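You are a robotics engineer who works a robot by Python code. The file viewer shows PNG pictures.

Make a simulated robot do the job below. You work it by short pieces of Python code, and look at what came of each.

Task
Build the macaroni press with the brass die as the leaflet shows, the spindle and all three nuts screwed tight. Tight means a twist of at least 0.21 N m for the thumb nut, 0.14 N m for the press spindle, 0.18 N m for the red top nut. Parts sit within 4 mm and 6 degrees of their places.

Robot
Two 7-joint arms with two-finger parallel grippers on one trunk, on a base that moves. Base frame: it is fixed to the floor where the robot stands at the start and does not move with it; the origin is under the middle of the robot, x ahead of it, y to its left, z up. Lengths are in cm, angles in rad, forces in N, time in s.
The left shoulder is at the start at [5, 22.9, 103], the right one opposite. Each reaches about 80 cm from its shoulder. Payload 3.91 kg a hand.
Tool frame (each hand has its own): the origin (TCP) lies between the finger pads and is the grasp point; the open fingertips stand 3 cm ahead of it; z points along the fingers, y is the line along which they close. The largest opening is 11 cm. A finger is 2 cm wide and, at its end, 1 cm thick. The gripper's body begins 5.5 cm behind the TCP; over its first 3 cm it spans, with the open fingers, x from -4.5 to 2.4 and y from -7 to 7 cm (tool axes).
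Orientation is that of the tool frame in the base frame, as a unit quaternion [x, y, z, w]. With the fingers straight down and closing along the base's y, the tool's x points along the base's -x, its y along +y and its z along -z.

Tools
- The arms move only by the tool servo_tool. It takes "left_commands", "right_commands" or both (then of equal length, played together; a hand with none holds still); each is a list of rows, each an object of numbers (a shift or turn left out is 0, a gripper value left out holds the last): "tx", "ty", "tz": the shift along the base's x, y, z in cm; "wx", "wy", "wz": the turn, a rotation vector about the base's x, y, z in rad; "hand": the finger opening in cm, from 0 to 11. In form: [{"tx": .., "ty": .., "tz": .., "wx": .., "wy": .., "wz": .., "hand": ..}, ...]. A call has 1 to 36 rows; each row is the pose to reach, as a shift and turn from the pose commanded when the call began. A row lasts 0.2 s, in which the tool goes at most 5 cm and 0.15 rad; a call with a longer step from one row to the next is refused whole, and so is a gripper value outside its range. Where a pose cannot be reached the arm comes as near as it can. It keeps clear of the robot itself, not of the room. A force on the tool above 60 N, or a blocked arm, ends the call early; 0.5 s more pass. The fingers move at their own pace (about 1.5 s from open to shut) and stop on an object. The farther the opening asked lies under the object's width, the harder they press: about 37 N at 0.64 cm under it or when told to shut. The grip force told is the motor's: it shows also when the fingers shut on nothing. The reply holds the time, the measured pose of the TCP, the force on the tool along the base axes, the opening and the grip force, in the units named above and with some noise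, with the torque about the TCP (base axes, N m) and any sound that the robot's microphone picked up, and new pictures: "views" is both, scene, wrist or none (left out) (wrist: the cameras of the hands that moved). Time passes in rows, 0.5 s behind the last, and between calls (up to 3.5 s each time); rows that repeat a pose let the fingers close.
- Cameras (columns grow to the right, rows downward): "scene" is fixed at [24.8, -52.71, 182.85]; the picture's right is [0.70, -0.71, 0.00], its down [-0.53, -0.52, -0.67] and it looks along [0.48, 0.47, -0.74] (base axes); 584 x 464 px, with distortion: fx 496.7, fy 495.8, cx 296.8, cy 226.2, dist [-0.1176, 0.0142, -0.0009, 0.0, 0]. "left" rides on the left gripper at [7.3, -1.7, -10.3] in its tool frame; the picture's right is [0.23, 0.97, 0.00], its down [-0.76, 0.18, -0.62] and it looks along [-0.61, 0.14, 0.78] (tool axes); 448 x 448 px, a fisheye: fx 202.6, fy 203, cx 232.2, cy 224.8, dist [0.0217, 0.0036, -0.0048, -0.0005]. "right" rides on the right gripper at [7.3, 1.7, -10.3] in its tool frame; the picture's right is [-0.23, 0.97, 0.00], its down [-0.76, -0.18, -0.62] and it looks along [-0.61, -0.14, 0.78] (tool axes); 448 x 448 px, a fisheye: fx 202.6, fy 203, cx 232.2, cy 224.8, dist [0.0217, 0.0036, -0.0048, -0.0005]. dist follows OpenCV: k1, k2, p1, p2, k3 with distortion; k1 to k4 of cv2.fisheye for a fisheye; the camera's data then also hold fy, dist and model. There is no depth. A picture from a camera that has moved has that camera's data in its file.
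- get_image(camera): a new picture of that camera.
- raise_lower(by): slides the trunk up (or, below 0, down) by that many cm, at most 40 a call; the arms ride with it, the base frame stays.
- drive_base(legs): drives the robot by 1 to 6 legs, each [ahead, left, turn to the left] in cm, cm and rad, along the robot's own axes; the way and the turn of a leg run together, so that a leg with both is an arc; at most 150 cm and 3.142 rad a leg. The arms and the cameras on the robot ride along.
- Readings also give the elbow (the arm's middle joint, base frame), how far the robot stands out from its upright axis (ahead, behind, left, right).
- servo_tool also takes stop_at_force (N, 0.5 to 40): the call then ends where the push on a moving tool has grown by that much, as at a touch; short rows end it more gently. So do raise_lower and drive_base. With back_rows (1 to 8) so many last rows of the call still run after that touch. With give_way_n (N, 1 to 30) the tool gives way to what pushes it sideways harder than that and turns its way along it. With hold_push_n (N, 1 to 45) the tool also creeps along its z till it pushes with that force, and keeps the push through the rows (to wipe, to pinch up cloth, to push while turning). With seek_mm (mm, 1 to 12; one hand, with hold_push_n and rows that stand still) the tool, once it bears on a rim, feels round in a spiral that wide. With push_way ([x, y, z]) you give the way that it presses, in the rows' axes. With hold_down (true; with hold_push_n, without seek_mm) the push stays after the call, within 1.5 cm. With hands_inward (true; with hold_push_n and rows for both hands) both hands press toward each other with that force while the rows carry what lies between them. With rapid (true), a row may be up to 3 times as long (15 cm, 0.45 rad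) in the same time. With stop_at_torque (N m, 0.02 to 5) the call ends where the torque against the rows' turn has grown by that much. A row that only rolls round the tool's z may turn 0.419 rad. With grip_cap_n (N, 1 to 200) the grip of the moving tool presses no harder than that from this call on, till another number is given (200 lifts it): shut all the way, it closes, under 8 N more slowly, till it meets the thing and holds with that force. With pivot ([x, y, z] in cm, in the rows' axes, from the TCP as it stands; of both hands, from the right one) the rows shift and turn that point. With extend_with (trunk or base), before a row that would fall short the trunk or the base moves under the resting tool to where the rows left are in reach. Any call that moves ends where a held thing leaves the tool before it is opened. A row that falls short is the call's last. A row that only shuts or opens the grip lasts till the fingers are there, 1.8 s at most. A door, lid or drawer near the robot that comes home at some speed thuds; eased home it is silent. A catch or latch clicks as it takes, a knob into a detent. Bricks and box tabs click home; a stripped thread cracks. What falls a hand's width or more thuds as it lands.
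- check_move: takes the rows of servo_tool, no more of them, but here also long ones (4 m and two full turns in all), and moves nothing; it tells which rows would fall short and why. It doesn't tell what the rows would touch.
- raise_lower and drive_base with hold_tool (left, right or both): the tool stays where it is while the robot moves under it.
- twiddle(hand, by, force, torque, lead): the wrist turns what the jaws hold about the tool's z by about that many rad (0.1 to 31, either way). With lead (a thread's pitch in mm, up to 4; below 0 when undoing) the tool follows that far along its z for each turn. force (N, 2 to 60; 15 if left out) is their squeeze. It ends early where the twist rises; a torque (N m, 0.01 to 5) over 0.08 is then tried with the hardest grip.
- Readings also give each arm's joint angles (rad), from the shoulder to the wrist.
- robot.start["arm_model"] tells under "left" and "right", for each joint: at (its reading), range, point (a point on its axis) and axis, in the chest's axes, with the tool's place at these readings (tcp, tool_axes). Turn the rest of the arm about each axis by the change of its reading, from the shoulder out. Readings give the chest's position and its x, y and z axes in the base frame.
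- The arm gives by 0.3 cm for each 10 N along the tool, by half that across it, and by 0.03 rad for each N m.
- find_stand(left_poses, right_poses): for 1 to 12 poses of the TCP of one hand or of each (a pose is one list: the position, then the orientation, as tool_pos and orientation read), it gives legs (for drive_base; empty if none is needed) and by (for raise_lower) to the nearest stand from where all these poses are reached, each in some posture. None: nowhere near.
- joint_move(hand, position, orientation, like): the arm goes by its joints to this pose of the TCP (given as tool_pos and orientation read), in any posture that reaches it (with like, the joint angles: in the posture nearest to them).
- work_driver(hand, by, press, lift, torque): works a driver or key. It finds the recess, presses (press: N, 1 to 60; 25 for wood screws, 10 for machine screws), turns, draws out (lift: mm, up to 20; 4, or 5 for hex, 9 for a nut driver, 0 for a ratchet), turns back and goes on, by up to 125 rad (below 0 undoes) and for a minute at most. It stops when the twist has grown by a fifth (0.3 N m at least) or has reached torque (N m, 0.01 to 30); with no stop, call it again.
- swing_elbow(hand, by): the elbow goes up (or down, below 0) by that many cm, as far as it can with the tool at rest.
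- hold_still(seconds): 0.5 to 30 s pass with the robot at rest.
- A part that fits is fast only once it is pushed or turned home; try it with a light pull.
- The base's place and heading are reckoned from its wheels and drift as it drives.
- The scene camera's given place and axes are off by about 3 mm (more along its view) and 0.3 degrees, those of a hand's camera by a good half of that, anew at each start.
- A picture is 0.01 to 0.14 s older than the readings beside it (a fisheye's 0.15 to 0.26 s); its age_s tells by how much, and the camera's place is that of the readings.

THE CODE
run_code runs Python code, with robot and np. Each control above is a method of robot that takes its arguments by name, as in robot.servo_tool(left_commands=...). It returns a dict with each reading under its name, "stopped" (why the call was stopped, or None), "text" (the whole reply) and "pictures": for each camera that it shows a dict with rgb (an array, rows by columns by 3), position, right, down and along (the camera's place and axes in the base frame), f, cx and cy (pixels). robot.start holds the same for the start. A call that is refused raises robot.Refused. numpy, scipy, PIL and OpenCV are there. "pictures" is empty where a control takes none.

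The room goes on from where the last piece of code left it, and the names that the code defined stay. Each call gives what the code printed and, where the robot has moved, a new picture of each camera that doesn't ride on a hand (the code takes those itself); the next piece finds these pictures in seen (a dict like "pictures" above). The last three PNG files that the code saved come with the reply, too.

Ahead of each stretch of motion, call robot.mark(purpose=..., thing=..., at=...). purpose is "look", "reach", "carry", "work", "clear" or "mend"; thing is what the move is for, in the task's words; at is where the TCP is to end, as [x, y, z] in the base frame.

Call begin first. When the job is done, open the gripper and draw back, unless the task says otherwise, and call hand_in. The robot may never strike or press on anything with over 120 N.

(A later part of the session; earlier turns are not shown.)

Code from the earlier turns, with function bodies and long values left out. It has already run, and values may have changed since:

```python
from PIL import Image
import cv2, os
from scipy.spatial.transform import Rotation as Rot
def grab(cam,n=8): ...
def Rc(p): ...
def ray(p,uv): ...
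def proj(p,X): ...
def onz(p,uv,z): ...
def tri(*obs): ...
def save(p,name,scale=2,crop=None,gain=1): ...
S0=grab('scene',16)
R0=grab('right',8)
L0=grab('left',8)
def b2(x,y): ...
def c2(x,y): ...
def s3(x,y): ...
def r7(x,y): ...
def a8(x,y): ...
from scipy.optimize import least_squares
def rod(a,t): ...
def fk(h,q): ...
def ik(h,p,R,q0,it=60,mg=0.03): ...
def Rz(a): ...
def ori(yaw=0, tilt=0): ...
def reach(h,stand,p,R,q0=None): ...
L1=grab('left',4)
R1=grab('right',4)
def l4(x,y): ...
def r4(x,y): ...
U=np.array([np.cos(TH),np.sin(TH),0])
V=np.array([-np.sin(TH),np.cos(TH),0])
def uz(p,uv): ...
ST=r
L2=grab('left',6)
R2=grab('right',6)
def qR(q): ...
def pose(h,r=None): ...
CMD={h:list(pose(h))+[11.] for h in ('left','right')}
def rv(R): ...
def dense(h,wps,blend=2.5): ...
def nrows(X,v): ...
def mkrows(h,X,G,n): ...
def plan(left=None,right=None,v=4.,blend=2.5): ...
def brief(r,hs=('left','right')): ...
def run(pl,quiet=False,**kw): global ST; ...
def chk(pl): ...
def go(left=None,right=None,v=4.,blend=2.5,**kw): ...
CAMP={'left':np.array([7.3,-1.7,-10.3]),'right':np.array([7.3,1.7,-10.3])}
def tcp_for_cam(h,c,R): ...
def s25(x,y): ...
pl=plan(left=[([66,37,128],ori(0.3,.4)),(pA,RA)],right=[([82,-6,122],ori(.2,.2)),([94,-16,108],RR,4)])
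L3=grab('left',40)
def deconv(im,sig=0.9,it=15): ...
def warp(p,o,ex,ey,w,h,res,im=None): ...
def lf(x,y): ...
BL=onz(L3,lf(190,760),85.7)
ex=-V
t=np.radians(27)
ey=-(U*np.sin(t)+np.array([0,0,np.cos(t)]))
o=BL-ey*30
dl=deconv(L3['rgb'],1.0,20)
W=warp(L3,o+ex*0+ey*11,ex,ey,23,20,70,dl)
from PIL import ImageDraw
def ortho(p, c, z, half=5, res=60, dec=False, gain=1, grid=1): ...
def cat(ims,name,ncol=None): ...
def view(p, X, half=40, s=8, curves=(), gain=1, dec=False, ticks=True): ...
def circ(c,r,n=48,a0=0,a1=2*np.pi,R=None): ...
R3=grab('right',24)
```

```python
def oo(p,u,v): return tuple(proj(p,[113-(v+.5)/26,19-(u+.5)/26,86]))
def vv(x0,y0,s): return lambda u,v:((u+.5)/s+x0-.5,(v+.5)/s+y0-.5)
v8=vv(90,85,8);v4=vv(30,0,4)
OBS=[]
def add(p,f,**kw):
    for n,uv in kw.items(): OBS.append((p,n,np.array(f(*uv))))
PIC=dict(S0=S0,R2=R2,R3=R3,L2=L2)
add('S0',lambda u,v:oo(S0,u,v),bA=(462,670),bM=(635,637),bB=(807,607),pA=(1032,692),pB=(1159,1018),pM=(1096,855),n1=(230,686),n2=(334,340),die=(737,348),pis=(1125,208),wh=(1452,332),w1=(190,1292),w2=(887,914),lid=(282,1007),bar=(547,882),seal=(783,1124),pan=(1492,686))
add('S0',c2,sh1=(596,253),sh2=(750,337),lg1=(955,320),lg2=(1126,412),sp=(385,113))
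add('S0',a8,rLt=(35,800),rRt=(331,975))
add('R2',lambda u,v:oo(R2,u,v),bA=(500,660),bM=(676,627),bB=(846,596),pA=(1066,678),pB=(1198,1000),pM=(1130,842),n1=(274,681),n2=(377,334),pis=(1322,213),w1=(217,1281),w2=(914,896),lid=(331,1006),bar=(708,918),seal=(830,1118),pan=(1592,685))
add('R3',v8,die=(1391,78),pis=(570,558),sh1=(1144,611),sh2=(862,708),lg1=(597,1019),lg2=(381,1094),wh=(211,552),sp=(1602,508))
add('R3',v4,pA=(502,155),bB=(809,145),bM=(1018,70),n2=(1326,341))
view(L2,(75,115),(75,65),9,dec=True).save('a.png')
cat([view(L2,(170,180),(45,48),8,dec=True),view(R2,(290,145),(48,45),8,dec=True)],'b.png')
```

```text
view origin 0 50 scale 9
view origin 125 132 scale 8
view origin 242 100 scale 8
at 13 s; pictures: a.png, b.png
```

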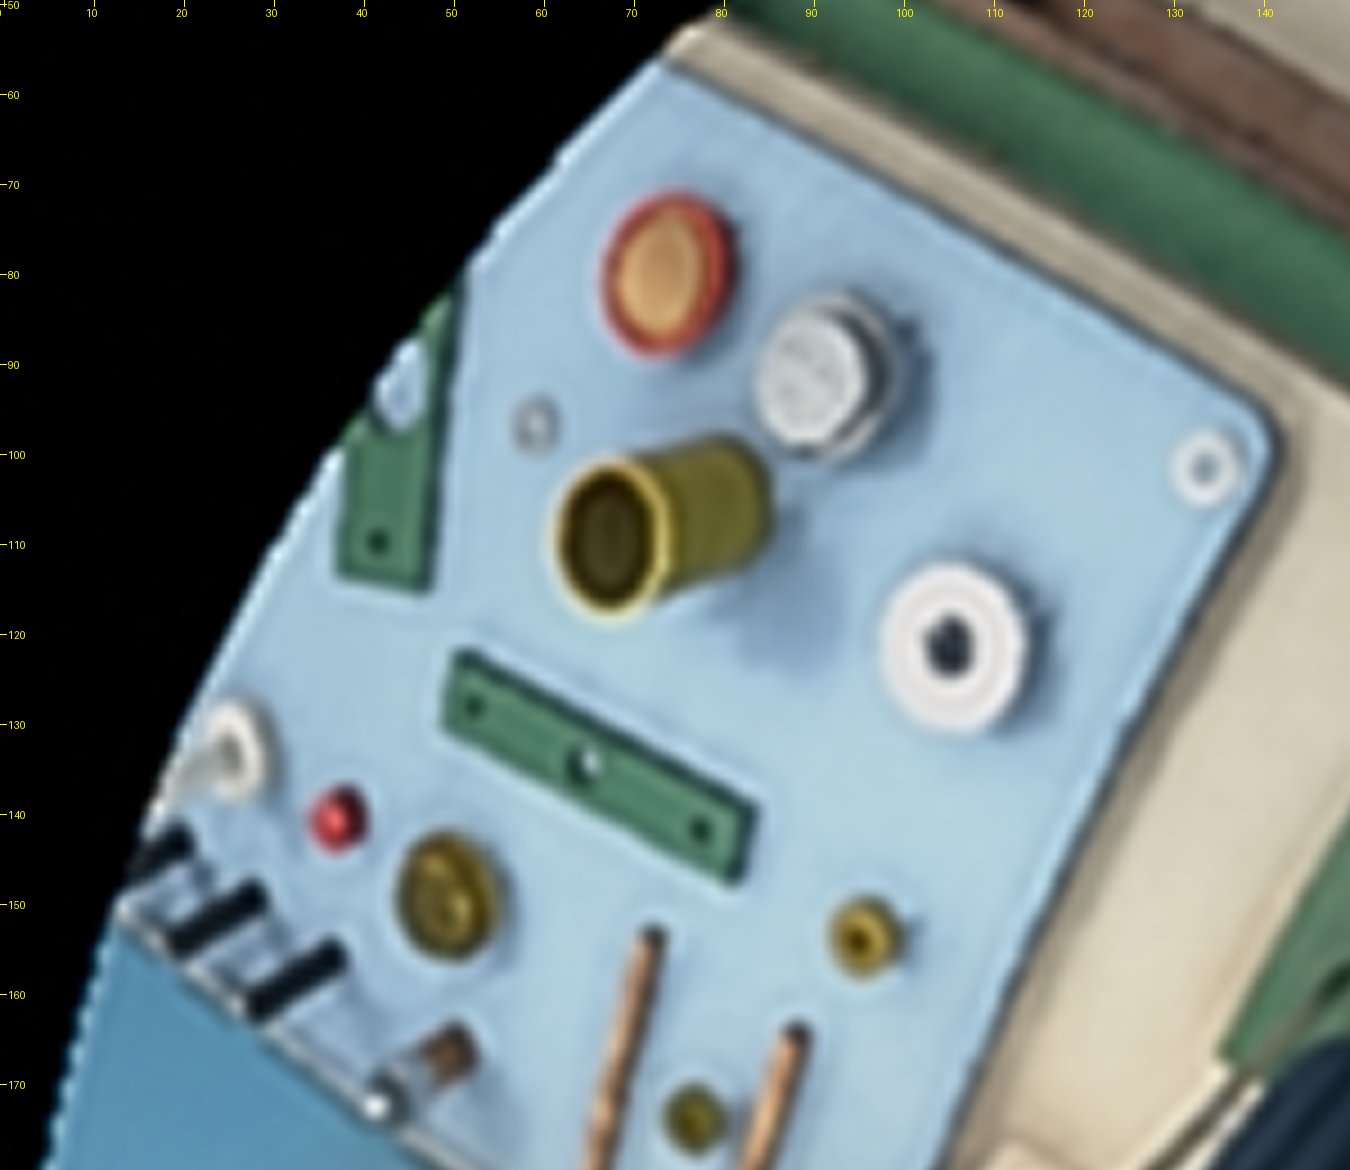

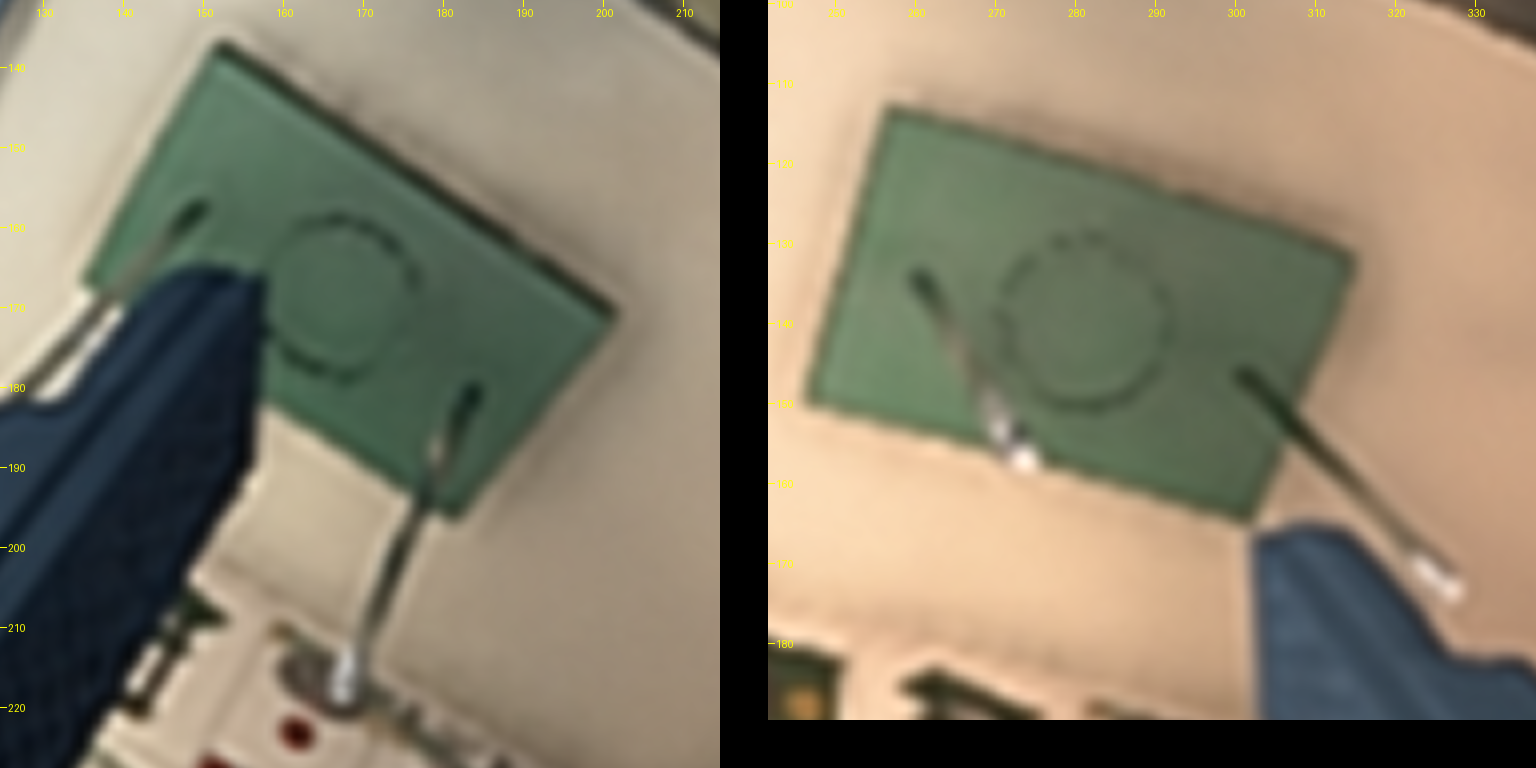

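```python
add('L2',vv(0,50,9),bA=(701,830),bM=(584,766),bB=(474,706),pA=(378,541),n1=(858,941),w1=(1205,467),w2=(536,425),lid=(951,647),bar=(609,538),seal=(663,276))
add('L2',vv(125,132,8),cFR=(220,58),cFL=(615,318),cBL=(457,521),cBR=(83,280),rLb=(474,393),rRb=(199,210),rLt=(342,693))
add('R2',lambda u,v:vv(242,100,8)(u-768,v),cFR=(887,105),cFL=(1358,256),cBL=(1253,524),cBR=(806,402),rLb=(1243,375),rRb=(920,278),rLt=(1455,591),rRt=(1026,462))
add('S0',b2,rRb=(111,384),cBR=(275,345),cFR=(55,518));add('S0',a8,rLb=(138,1266),cBL=(213,1146))
CAMAX={'left':None,'right':None}
def toolR(p,h):
    if CAMAX[h] is None: return None
    return Rc(p)@CAMAX[h].T
CAMAX['left']=qR(robot.start['left_orientation']).T@Rc(robot.start['pictures']['left'])
CAMAX['right']=qR(robot.start['right_orientation']).T@Rc(robot.start['pictures']['right'])
CAL={'S':np.zeros(6),'L':np.zeros(6),'R':np.zeros(6)}
def fix(p,k,c=None):
    c=CAL[k] if c is None else c;q=dict(p);R=Rc(p)
    if k=='S': q['position']=p['position']+c[:3];R=Rot.from_rotvec(c[3:]).as_matrix()@R
    else:
        Rt=toolR(p,'left' if k=='L' else 'right');q['position']=p['position']+Rt@c[:3];R=Rt@Rot.from_rotvec(c[3:]).as_matrix()@Rt.T@R
    q['right'],q['down'],q['along']=R.T;return q
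PT={}
def ba(verbose=True):
    names=sorted({n for _,n,_ in OBS if sum(o[1]==n for o in OBS)>1});ix={n:i for i,n in enumerate(names)}
    X0=np.array([PT[n] if n in PT else tri(*[(fix(PIC[p],p[0]),uv) for p,m,uv in OBS if m==n])[0] for n in names])
    grp={}
    for p,n,uv in OBS:
        if n in ix: grp.setdefault(p,[]).append((ix[n],uv))
    def res(x,split=False):
        C=dict(S=x[:6],L=x[6:12],R=x[12:18]);X=x[18:].reshape(-1,3);o=[]
        for p,g in grp.items():
            o.append((proj(fix(PIC[p],p[0],C[p[0]]),X[[i for i,_ in g]])-np.array([u for _,u in g])).ravel()/0.35)
        if split: return o
        o+= [x[:6]/[3,3,.4,.006,.006,.03],x[6:12]/[.17,.17,.17,.003,.003,.003],x[12:18]/[.17,.17,.17,.003,.003,.003]]
        return np.concatenate(o)
    s=least_squares(res,np.r_[CAL['S'],CAL['L'],CAL['R'],X0.ravel()],loss='soft_l1',f_scale=2)
    x=s.x;CAL['S'],CAL['L'],CAL['R']=x[:6],x[6:12],x[12:18]
    for n in names: PT[n]=x[18:].reshape(-1,3)[ix[n]]
    for k in CAL: print(k,CAL[k][:3],np.degrees(CAL[k][3:]))
    for (p,g),o in zip(grp.items(),res(x,True)):
        o=o.reshape(-1,2)*.35;print(p,'rms',round(np.sqrt((o**2).mean()),2),[(names[i],np.round(e,1)) for (i,_),e in zip(g,o) if np.abs(e).max()>.8])
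    if verbose:
        for n in names: print(n,PT[n],end=' | ')
ba()
print()
for a,b in [('bA','bB'),('pA','pB'),('rLb','rRb'),('rLt','rRt'),('cFL','cFR'),('cFL','cBL')]: d=PT[a]-PT[b];print(a,b,np.linalg.norm(d),np.arctan2(d[1],d[0]))
```

```text
S [ 1.35  0.23 -0.24] [-0.15  0.14  0.3 ]
L [-0.09  0.03 -0.05] [-0.01 -0.08 -0.22]
R [-0.12  0.01  0.09] [-0.26  0.05  0.12]
S0 rms 0.18 [('sp', array([-0.1,  1. ]))]
R2 rms 0.21 [('cFR', array([0.5, 0.9]))]
R3 rms 0.11 []
L2 rms 0.2 [('cFR', array([-0.4, -0.8]))]
bA [86.74  0.34 87.58] | bB [ 89.19 -12.59  87.52] | bM [87.96 -6.14 87.6 ] | bar [75.94 -5.6  92.74] | cBL [78.45 41.85 87.6 ] | cBR [80.31 23.2  87.3 ] | cFL [66.79 40.72 87.52] | cFR [68.84 22.27 87.19] | die [ 97.66 -10.65  89.13] | lg1 [107.42 -29.8   97.41] | lg2 [108.03 -35.94  97.39] | lid [73.77  6.73 88.06] | n1 [85.85  8.81 87.96] | n2 [98.71  4.96 88.03] | pA [ 86.2  -20.99  87.28] | pB [ 74.01 -25.84  87.22] | pM [ 80.1  -23.4   87.16] | pan [ 85.14 -38.68  89.45] | pis [ 99.62 -26.16  93.18] | rLb [72.95 38.59 87.79] | rLt [ 73.03  38.64 107.77] | rRb [74.17 25.43 87.98] | rRt [ 74.43  25.68 107.46] | seal [ 69.64 -11.87  87.72] | sh1 [106.23 -17.42  91.91] | sh2 [106.77 -23.57  91.94] | sp [105.43  -8.46  92.75] | w1 [63.57 10.91 86.91] | w2 [ 78.05 -15.4   86.78] | wh [ 99.96 -36.8   87.35] | 
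bA bB 13.161577895608865 1.7583856199474488
pA pB 13.118380412910813 0.3791450034886249
rLb rRb 13.220608443243897 1.6636771075240235
rLt rRt 13.037580638924979 1.6787257182332078
cFL cFR 18.56998924870416 1.6817718835872693
cFL cBL 11.721094566213232 -3.044581503244124
at 13 s; pictures: none, as the robot has not moved
```

```python
def tcpG(G,R,s): return np.array(G,float)-s*R[:,2]
RS=ori(-0.08,np.pi/4)
G=np.array([106.23,-17.42,91.0])
RLp=ori(-1.02,np.radians(68));pLp=tcp_for_cam('left',[56,63,112],RLp);print(pLp)
pl=plan(left=[([76,48,121],ori(-.4,np.radians(55))),(pLp,RLp)],right=[(tcpG(G,RS,2+4.5),RS,4)])
chk(pl)
```

```text
[ 63.88  53.42 114.91]
12 rows: every row is in reach
at 13 s; pictures: scene
```

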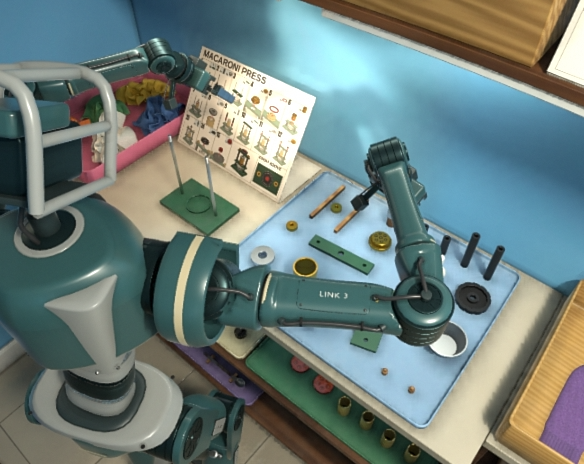

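```python
robot.mark(purpose='reach',thing='short sleeve',at=[104.8,-17.3,92.4])
r=run(pl)
def shot(h,n=8):
    k=h[0].upper();p=grab(h,n);i=1+max([int(s[1:]) for s in PIC if s[0]==k]+[3]);PIC[k+str(i)]=p;q=fix(p,k);q['name']=k+str(i);return q
Rn=shot('right');Ln=shot('left');print(Rn['name'],Ln['name'])
def cyl(c,r,z0,z1): return [circ([c[0],c[1],z0],r),circ([c[0],c[1],z1],r)]
def fingers(h,r=None):
    r=r or ST;p,R=pose(h,r);g=r[h+'_finger_gap']/2;o=[]
    for s in(-1,1):
        for x in(-1,1): o.append([p+R@[x,s*g,z] for z in np.linspace(-1,3,17)])
        o.append([p+R@[x,s*g,3] for x in np.linspace(-1,1,17)])
    return np.array(o).reshape(-1,3)
view(Rn,(224,170),(130,90),6,curves=cyl(PT['sh1'],.8,86.6,91.92)+cyl(PT['sh2'],.8,86.6,91.92)+[fingers('right')],gain=1.2).save('a.png')
save(Ln['rgb'][::-1,::-1],'b.png',3,(0,150,448,448))
```

```text
left [63.78, 53.32, 114.95] [0.405, 0.723, -0.275, 0.488] F [0.3, 0.0, -0.9] T [0.02, 0.04, 0.02] gap 11.01 0.1 q [1.349, 0.916, -1.14, 1.182, 2.503, -1.454, -1.325] elb [27.33, 56.75, 117.11]
right [101.55, -16.94, 95.45] [0.034, 0.924, -0.015, 0.382] F [0.6, -0.3, 0.2] T [0.0, -0.02, -0.01] gap 3.98 0.0 q [1.815, 1.422, -2.222, 1.723, -2.466, 0.84, -1.716] elb [68.67, -35.31, 121.02]
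t 16.2 chest [30.99, 4.11, 120.74] stopped: None ["left joints allow a turn about the tool's z of: [1.745, -4.538]", "right joints allow a turn about the tool's z of: [4.712, -1.396]", 'stops so far: 1']
R4 L4
view origin 94 80 scale 6
at 16 s; pictures: scene, a.png, b.png
```

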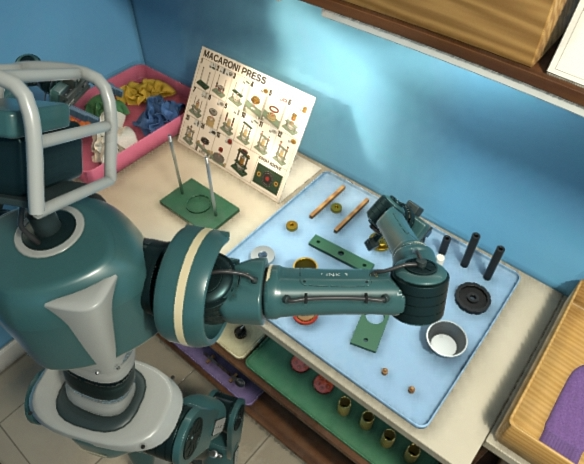

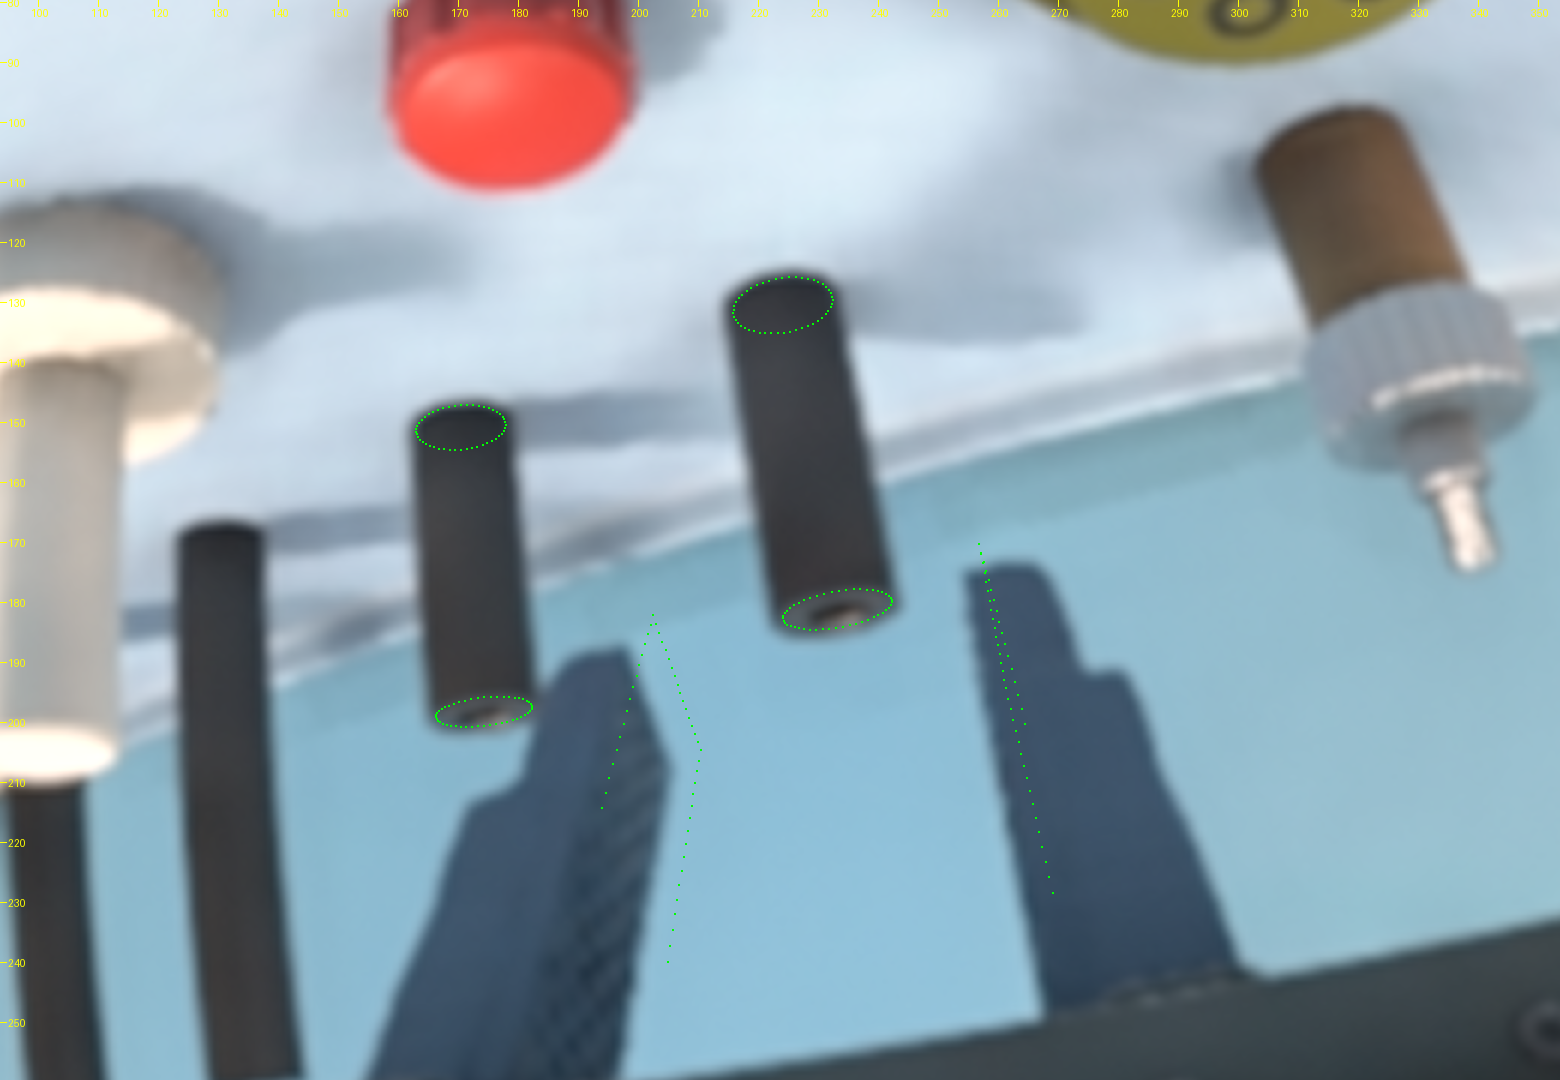

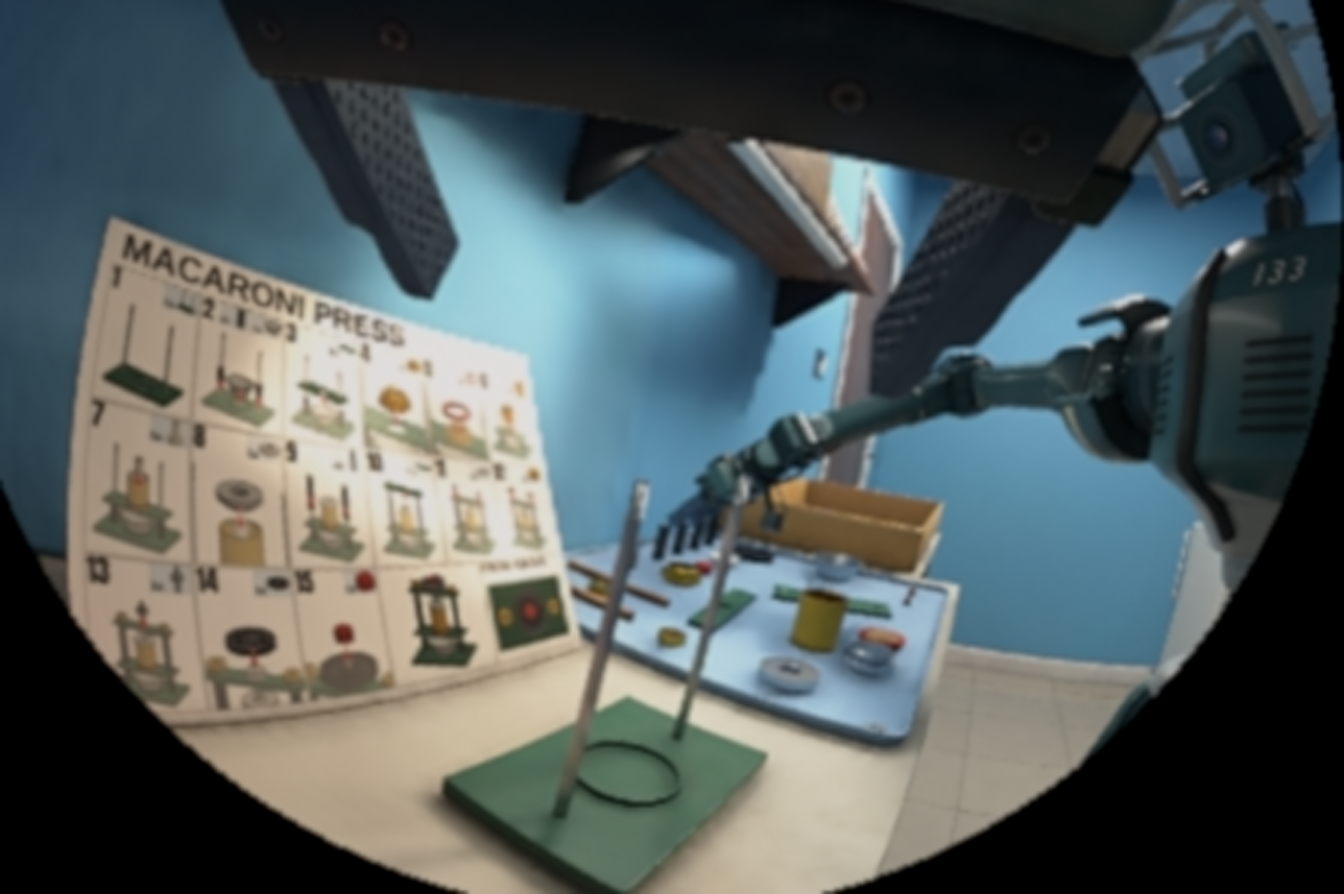

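```python
cat([view(Rn,(195,205),30,10,gain=2,dec=True),view(Rn,(262,195),30,10,gain=2,dec=True),view(R2,(155,215),30,10,gain=3,dec=True),view(R2,(315,185),30,10,gain=1.5,dec=True),view(L3,(150,185),30,10,gain=2,dec=True),view(L3,(305,215),30,10,gain=1.5,dec=True)],'a.png',3)
view(Ln,(190,125),(75,40),11,gain=1.3,dec=True).rotate(180).save('b.png')
```

```text
view origin 165 175 scale 10
view origin 232 165 scale 10
view origin 125 185 scale 10
view origin 285 155 scale 10
view origin 120 155 scale 10
view origin 275 185 scale 10
view origin 115 85 scale 11
at 16 s; pictures: a.png, b.png
```

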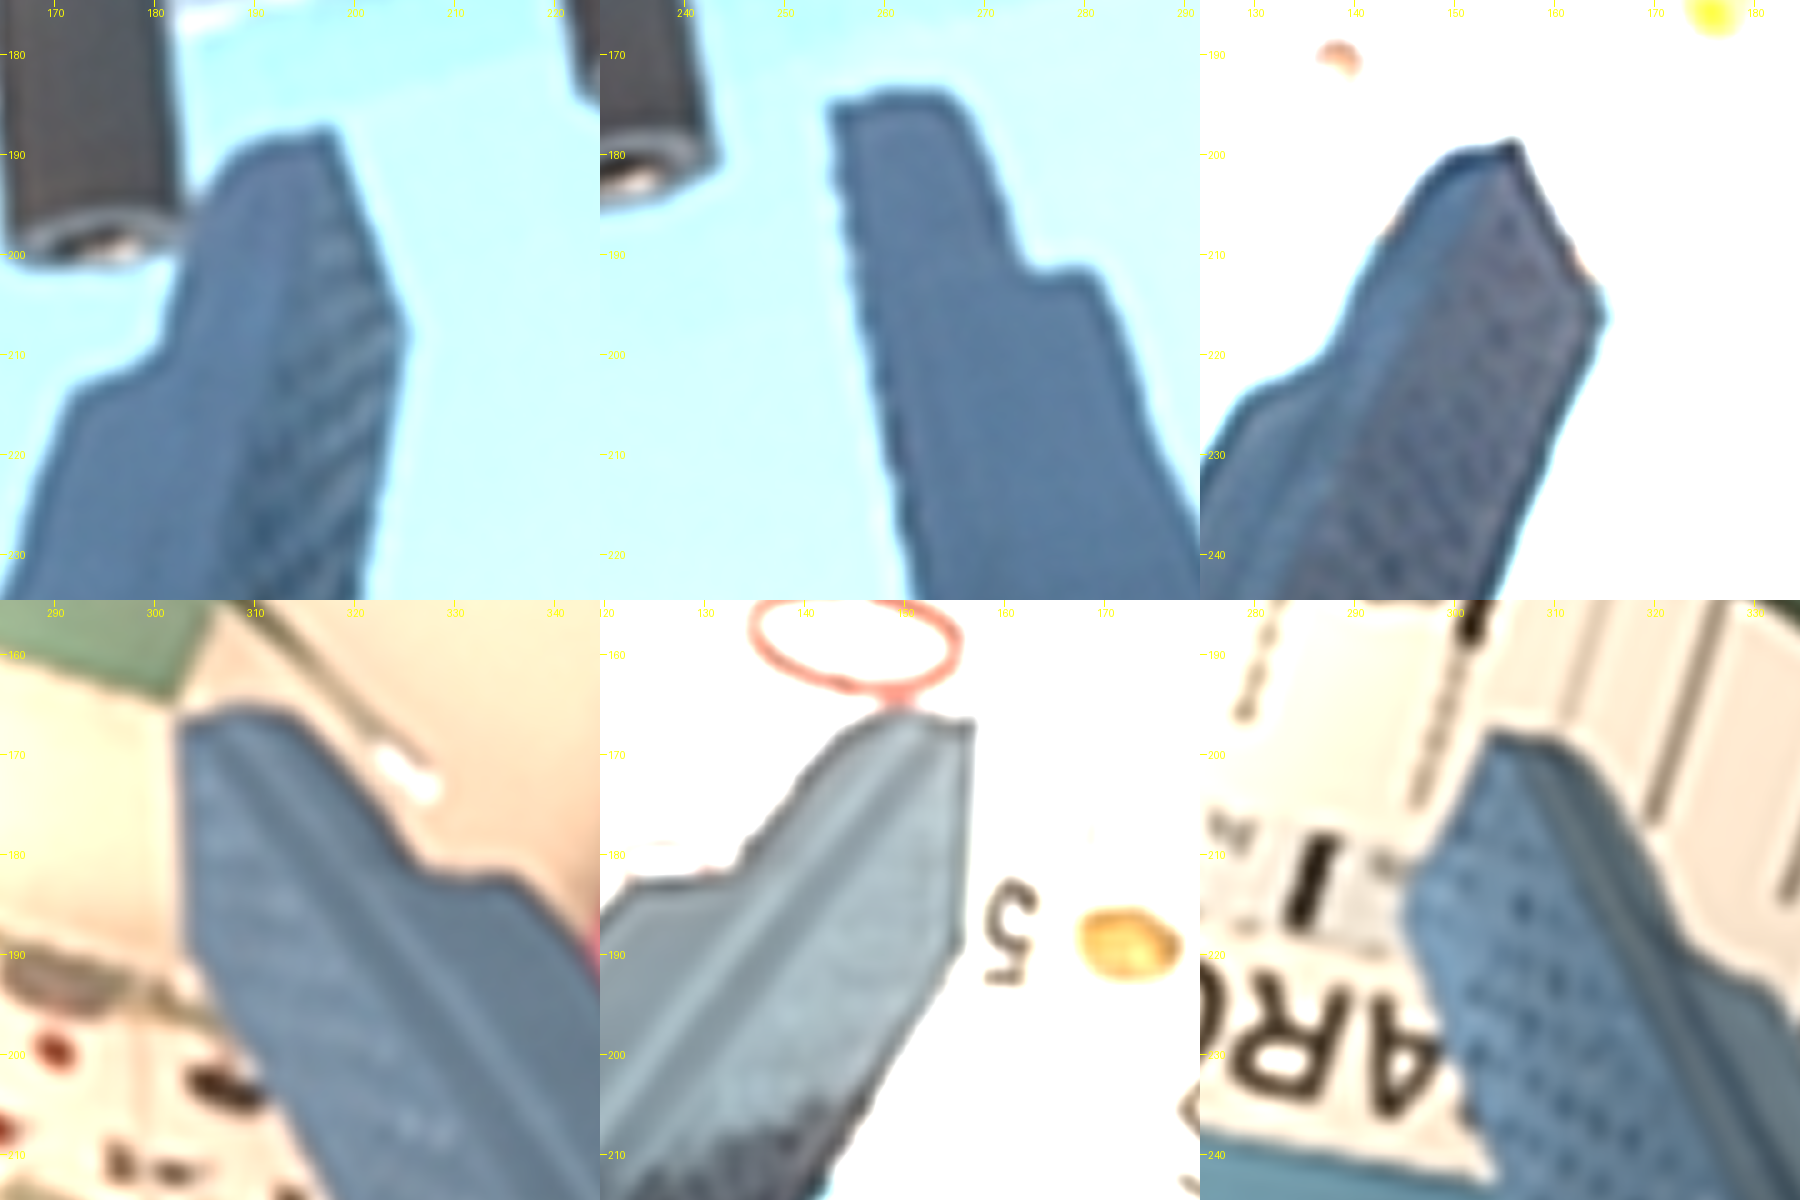

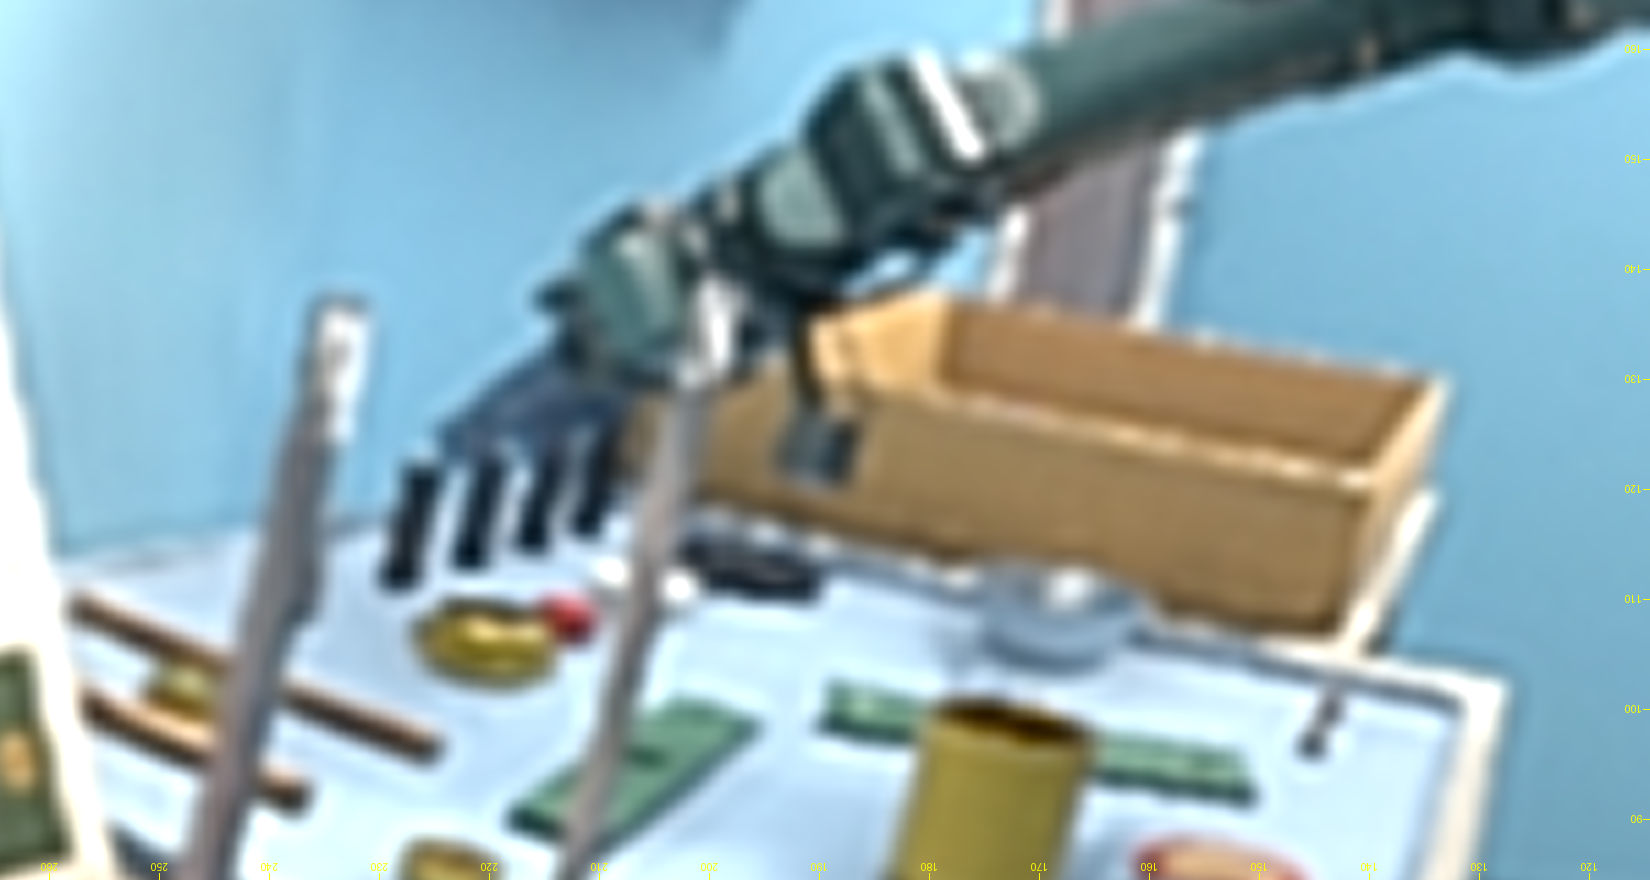

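```python
FOBS=[('R',3.98,-1,1,(197.8,187.0)),('R',3.98,-1,-1,(205.6,207.5)),('R',3.98,1,1,(254.2,174.5)),
('R',10.98,-1,1,(156.3,198.6)),('R',10.98,-1,-1,(165.3,216.3)),('R',10.98,1,1,(302.2,166.6)),('R',10.98,1,-1,(303.0,189.3)),
('L',11.01,-1,1,(157.0,166.6)),('L',11.01,-1,-1,(155.6,189.3)),('L',11.01,1,1,(303.5,197.6)),('L',11.01,1,-1,(294.4,215.5))]
def toolcam(k,c=None):
    h='left' if k=='L' else 'right';p=dict(PIC[k+'2']);A=CAMAX[h];p['position']=CAMP0[h];p['right'],p['down'],p['along']=A.T;return fix(p,k,c)
CAMP0={}
for h,k in(('left','L'),('right','R')):
    p_,R_=pose(h,robot.start);CAMP0[h]=R_.T@(robot.start['pictures'][h]['position']-p_);print(h,CAMP0[h])
    p_,R_=pose(h);print(R_.T@(PIC[k+'4']['position']-p_))
FP=np.array([1.,3.,0])
def fres(C,f):
    cam={k:toolcam(k,C[k]) for k in'LR'}
    return np.concatenate([proj(cam[k],[sx*f[0],sy*(g/2+f[2]),f[1]])-uv for k,g,sy,sx,uv in FOBS])
print(fres(CAL,FP).reshape(-1,2))
s=least_squares(lambda x:np.r_[fres(dict(L=np.r_[x[:3],0,0,0],R=np.r_[x[3:6],0,0,0]),x[6:])/.4,x[:6]/.2,(x[6:]-[1,3,0])/[.3,.3,.1]],np.r_[np.zeros(6),FP]);print(s.x,s.fun[:22].reshape(-1,2)*.4)
view(Ln,(240,75),(70,75),8,curves=[circ(PT[n],.4,12) for n in('rLt','rRt','rLb','rRb')]+[PT[n] for n in('cFL','cFR','cBL','cBR')],gain=1.3,dec=True).save('a.png')
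```

```text
left [  7.15  -1.71 -10.28]
[  7.19  -1.63 -10.18]
right [  7.16   1.7  -10.38]
[  7.     1.61 -10.23]
[[ 3.27 -2.55]
 [ 3.27 -0.98]
 [ 0.36 -1.62]
 [ 2.96 -3.61]
 [ 3.72 -1.12]
 [-0.21 -2.21]
 [ 0.32 -0.98]
 [ 4.22 -3.41]
 [ 4.29 -2.22]
 [ 0.53 -3.79]
 [-0.1  -1.56]]
[ 0.01  0.21 -0.   -0.11  0.21  0.1   0.93  2.78  0.09] [[ 0.08  0.17]
 [-0.27  0.17]
 [-0.09  0.72]
 [-0.09 -1.1 ]
 [ 0.14 -0.12]
 [-0.04  0.19]
 [ 0.31 -0.13]
 [-0.25  0.21]
 [ 0.34 -0.27]
 [-0.   -0.39]
 [ 0.01  0.48]]
view origin 170 0 scale 8
at 16 s; pictures: a.png
```

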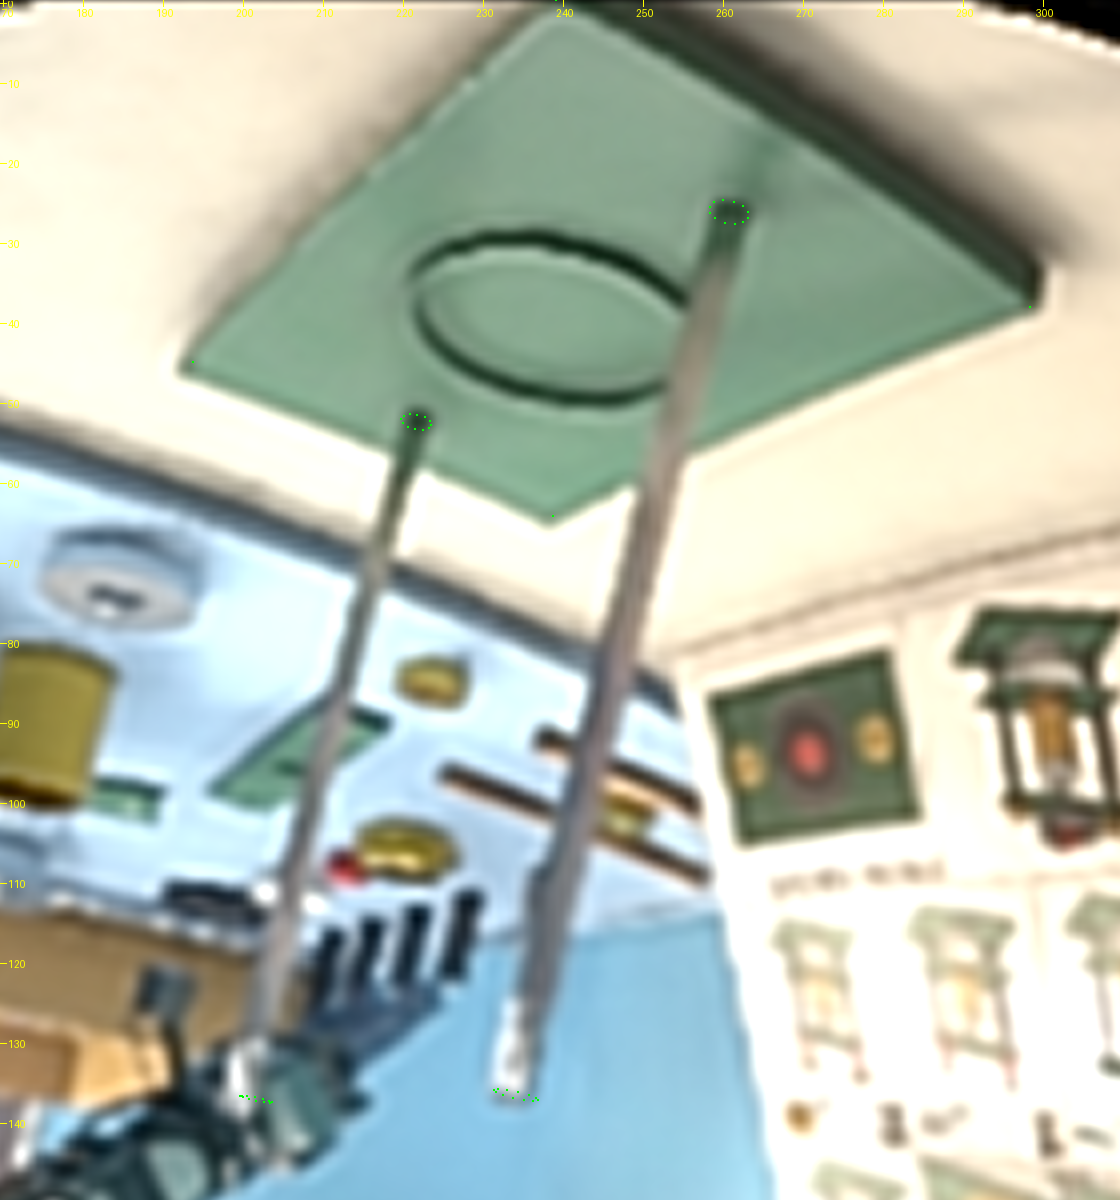

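```python
ps=[robot.get_image(camera='right')['pictures']['right'] for _ in range(5)]
for p in ps: print(p['position'],np.round(p['along'],4).tolist())
print(robot.get_image(camera='right')['text'])
print(CMD['right'][0],ST['right_tool_pos'])
print(CAMAX['right'].T,CAMAX['left'].T)
for h,k in(('left','L'),('right','R')):
    p_,R_=pose(h);print(np.degrees(rv(toolR(PIC[k+'4'],h)@R_.T)),np.degrees(rv(toolR(PIC[k+'4'],h)@CMD[h][1].T)),PIC[k+'4']['position']-toolR(PIC[k+'4'],h)@CAMP[h]-CMD[h][0])
```

```text
[ 89.52 -14.43  97.75] [0.9682, -0.2186, -0.1223]
[ 89.52 -14.43  97.75] [0.9682, -0.2186, -0.1223]
[ 89.52 -14.43  97.75] [0.9682, -0.2186, -0.1223]
[ 89.52 -14.43  97.75] [0.9682, -0.2186, -0.1223]
[ 89.52 -14.43  97.75] [0.9682, -0.2186, -0.1223]
taken
[101.65 -17.05  95.6 ] [101.55, -16.94, 95.45]
[[-0.23  0.97 -0.  ]
 [-0.76 -0.18 -0.62]
 [-0.61 -0.14  0.78]] [[ 0.23  0.97  0.  ]
 [-0.76  0.18 -0.62]
 [-0.61  0.14  0.78]]
[-0.02 -0.01  0.05] [-0.18  0.04 -0.12] [ 0.05 -0.19  0.1 ]
[-0.1  -0.21 -0.36] [-0.2  -0.13 -0.03] [ 0.15 -0.08  0.07]
at 16 s; pictures: none, as the robot has not moved
```

```python
PAIR={'left':[],'right':[]}
for h,p,t in [('left',L0,[30.56,17.44,116.86]),('left',L1,[30.57,17.48,134.68]),('left',L2,[47.61,35.17,134.9]),('left',L3,[87.24,39.79,114.28]),('left',PIC['L4'],[63.78,53.32,114.95]),
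  ('right',R0,[39.94,-11.61,118.86]),('right',R1,[40,-11.56,136.83]),('right',R2,[70.85,15.36,136.96]),('right',R3,[94.07,-15.93,108.06]),('right',PIC['R4'],[101.55,-16.94,95.45])]:
    PAIR[h].append(toolR(p,h).T@(p['position']-t))
for h in PAIR: print(np.array(PAIR[h]),np.mean(PAIR[h],0))
```

```text
[[  7.15  -1.71 -10.28]
 [  7.1   -1.69 -10.47]
 [  7.4   -1.86 -10.28]
 [  7.23  -1.57 -10.29]
 [  7.18  -1.62 -10.18]] [  7.21  -1.69 -10.3 ]
[[  7.17   1.7  -10.38]
 [  7.08   1.41 -10.44]
 [  7.17   1.53 -10.41]
 [  7.17   1.53 -10.43]
 [  6.97   1.53 -10.27]] [  7.11   1.54 -10.39]
at 16 s; pictures: none, as the robot has not moved
```

```python
CAMP0={h:CAMP[h].copy() for h in CAMP}
add('R4',vv(94,80,6),sh1=(836,610),sh2=(483,713),pis=(40,755),sp=(1474,564))
add('L4',vv(170,0,8),rLb=(730,212),rRb=(417,421),cFR=(180,371),cBR=(549,524),cBL=(1040,307),rLt=(513,1097),n1=(431,688),lid=(117,598))
def ba(verbose=True):
    global FP
    names=sorted({n for _,n,_ in OBS if sum(o[1]==n for o in OBS)>1});ix={n:i for i,n in enumerate(names)}
    X0=np.array([PT[n] if n in PT else tri(*[(fix(PIC[p],p[0]),uv) for p,m,uv in OBS if m==n])[0] for n in names])
    grp={}
    for p,n,uv in OBS:
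        if n in ix: grp.setdefault(p,[]).append((ix[n],uv))
    def res(x,split=False):
        C=dict(S=x[:6],L=x[6:12],R=x[12:18]);X=x[21:].reshape(-1,3);o=[]
        for p,g in grp.items():
            o.append((proj(fix(PIC[p],p[0],C[p[0]]),X[[i for i,_ in g]])-np.array([u for _,u in g])).ravel()/0.35)
        if split: return o
        o+= [x[:6]/[3,3,.4,.006,.006,.03],x[6:12]/[.17,.17,.17,.003,.003,.003],x[12:18]/[.17,.17,.17,.003,.003,.003],fres(C,x[18:21])/.6,(x[18:21]-[1,3,0])/[.2,.2,.1]]
        return np.concatenate(o)
    s=least_squares(res,np.r_[CAL['S'],CAL['L'],CAL['R'],FP,X0.ravel()],loss='soft_l1',f_scale=2)
    x=s.x;CAL['S'],CAL['L'],CAL['R']=x[:6],x[6:12],x[12:18];FP=x[18:21]
    for n in names: PT[n]=x[21:].reshape(-1,3)[ix[n]]
    for k in CAL: print(k,CAL[k][:3],np.degrees(CAL[k][3:]))
    print('FP',FP,'frms',np.sqrt((fres(CAL,FP)**2).mean()))
    for (p,g),o in zip(grp.items(),res(x,True)):
        o=o.reshape(-1,2)*.35;print(p,'rms',round(np.sqrt((o**2).mean()),2),[(names[i],np.round(e,1)) for (i,_),e in zip(g,o) if np.abs(e).max()>.8])
    if verbose:
        for n in names: print(n,PT[n],end=' | ')
        print()
ba()
def now(h):
    p=robot.get_image(camera=h)['pictures'][h];R=toolR(p,h);return p['position']-R@CAMP[h],R
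print(now('right'))
```

```text
S [ 1.24  0.45 -0.15] [-0.18  0.06  0.27]
L [-0.04  0.18 -0.04] [ 0.07 -0.24 -0.23]
R [-0.22  0.18 -0.06] [-0.19  0.06  0.14]
FP [0.93 2.8  0.12] frms 0.37015858353792397
S0 rms 0.17 []
R2 rms 0.18 []
R3 rms 0.26 [('sp', array([-0.3,  1.2]))]
L2 rms 0.29 [('cFR', array([-0.8, -1.2]))]
R4 rms 0.11 []
L4 rms 0.14 []
bA [86.75  0.47 87.76] | bB [ 89.22 -12.45  87.69] | bM [87.99 -6.   87.77] | bar [75.95 -5.46 92.9 ] | cBL [78.57 42.06 87.65] | cBR [80.27 23.27 87.66] | cFL [66.81 40.82 87.69] | cFR [68.72 22.25 87.65] | die [ 97.68 -10.51  89.33] | lg1 [107.42 -29.65  97.61] | lg2 [108.03 -35.79  97.58] | lid [73.75  6.86 88.29] | n1 [85.87  8.95 88.07] | n2 [98.74  5.09 88.2 ] | pA [ 86.22 -20.84  87.46] | pB [ 74.01 -25.7   87.42] | pM [ 80.1  -23.26  87.37] | pan [ 85.12 -38.53  89.67] | pis [ 99.6  -26.    93.43] | rLb [72.98 38.72 87.93] | rLt [ 73.02  38.77 107.87] | rRb [74.21 25.57 88.1 ] | rRt [ 74.44  25.84 107.59] | seal [ 69.66 -11.72  87.88] | sh1 [106.26 -17.29  92.07] | sh2 [106.79 -23.45  92.1 ] | sp [104.86  -8.58  93.65] | w1 [63.59 11.05 87.06] | w2 [ 78.07 -15.25  86.96] | wh [ 99.97 -36.66  87.56] | 
(array([101.79, -17.13,  95.67]), array([[-0.7 ,  0.08,  0.71],
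       [ 0.05,  1.  , -0.06],
       [-0.71, -0.  , -0.71]]))
at 16 s; pictures: none, as the robot has not moved
```

```python
def sync(h):
    p,R=now(h);CMD[h][0]=p;CMD[h][1]=R
def addgrip(pl,h,g,n=1):
    for k in pl:
        for _ in range(n):
            row=dict(pl[k][-1])
            if k.startswith(h): row['hand']=g
            pl[k].append(row)
    return pl
sync('right')
G=np.array([106.26,-17.29,91.2])
pl=addgrip(plan(right=[(tcpG(G,RS,1.8),RS,3.4)],v=2),'right',0)
r=run(pl,grip_cap_n=30)
print(now('right')[0],tcpG(G,RS,1.8))
Rn=shot('right')
view(Rn,(224,170),(100,70),6,curves=cyl(PT['sh1'],.9,86.8,92.07),gain=1.3).save('a.png')
```

```text
right [104.92, -17.16, 92.39] [0.036, 0.924, -0.012, 0.381] F [0.8, 1.0, 0.4] T [-0.02, 0.02, 0.01] gap 1.83 28.4 q [1.609, 1.314, -2.11, 1.524, -2.456, 0.709, -1.691] elb [71.14, -33.08, 120.16]
t 18.1 chest [31.04, 3.92, 120.95] stopped: None ["right joints allow a turn about the tool's z of: [4.887, -1.396]", 'stops so far: 1']
[105.02 -17.19  92.43] [104.99 -17.19  92.47]
view origin 124 100 scale 6
at 18 s; pictures: scene, a.png
```

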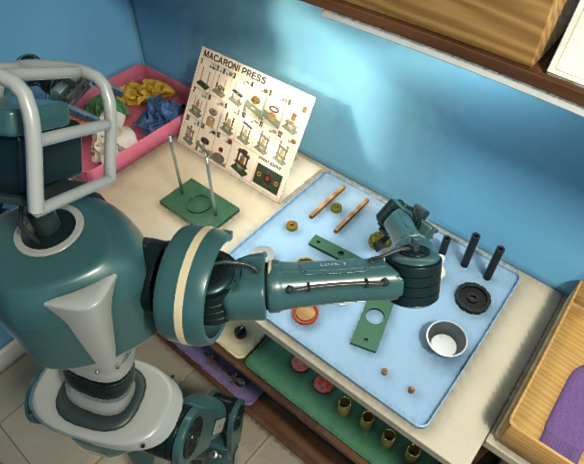

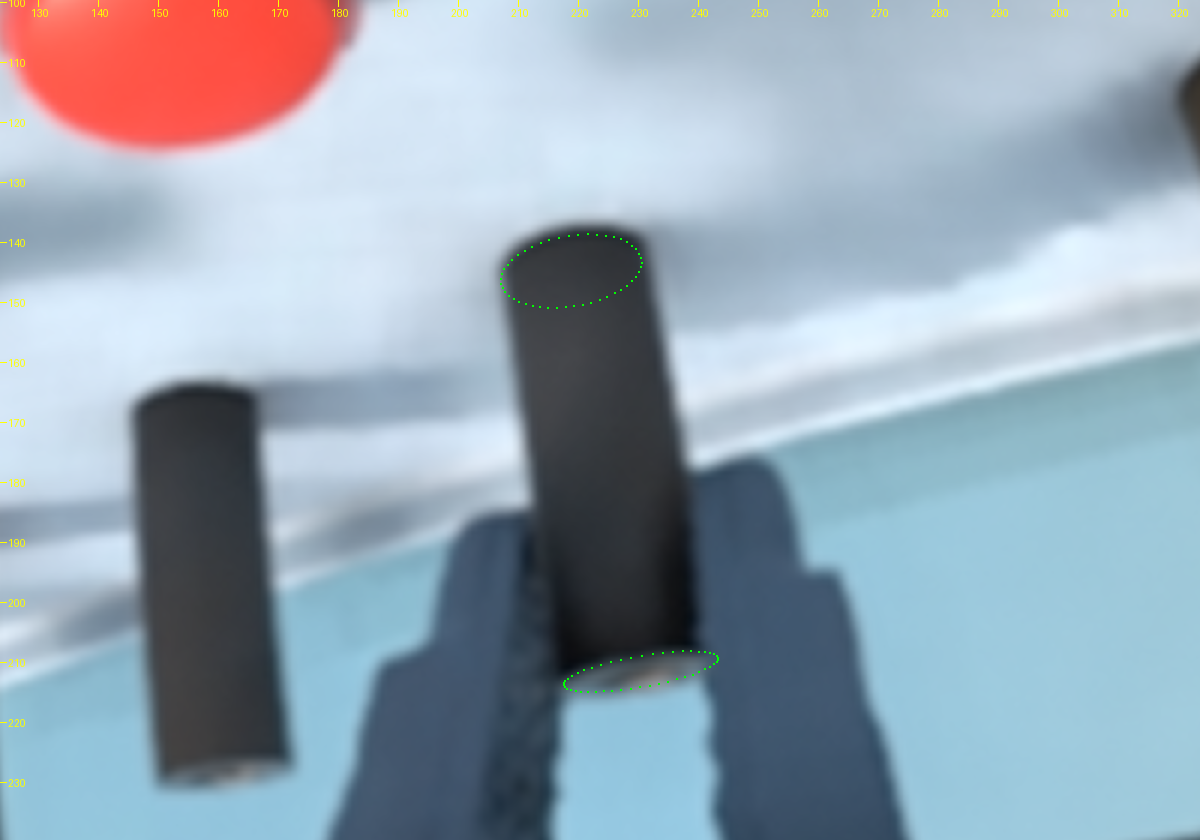

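```python
HELD={}
def hold(h,X):
    p,R=now(h);HELD[h]=(R.T@(np.array(X,float)-p),R.T.copy())   # point and world axes in the tool frame
def held(h):
    p,R=now(h);return p+R@HELD[h][0],R@HELD[h][1]
def at(h,X,yaw):
    # tool pose that puts the held point at X with the part turned by yaw about the vertical
    R=Rz(yaw)@HELD[h][1].T;return np.array(X,float)-R@HELD[h][0],R
hold('right',[106.26,-17.29,86.68])
p1,R1_=at('right',[73.02,38.77,109.3],0.65)
p0=now('right')[0]
pl=plan(right=[(p0+[-.5,0,9],None),at('right',[90,5,110],.3),at('right',[76,31,113],.6),(p1,R1_)])
chk(pl);print(p1)
```

```text
25 rows: every row is in reach
[ 71.97  38.1  115.05]
at 18 s; pictures: scene
```

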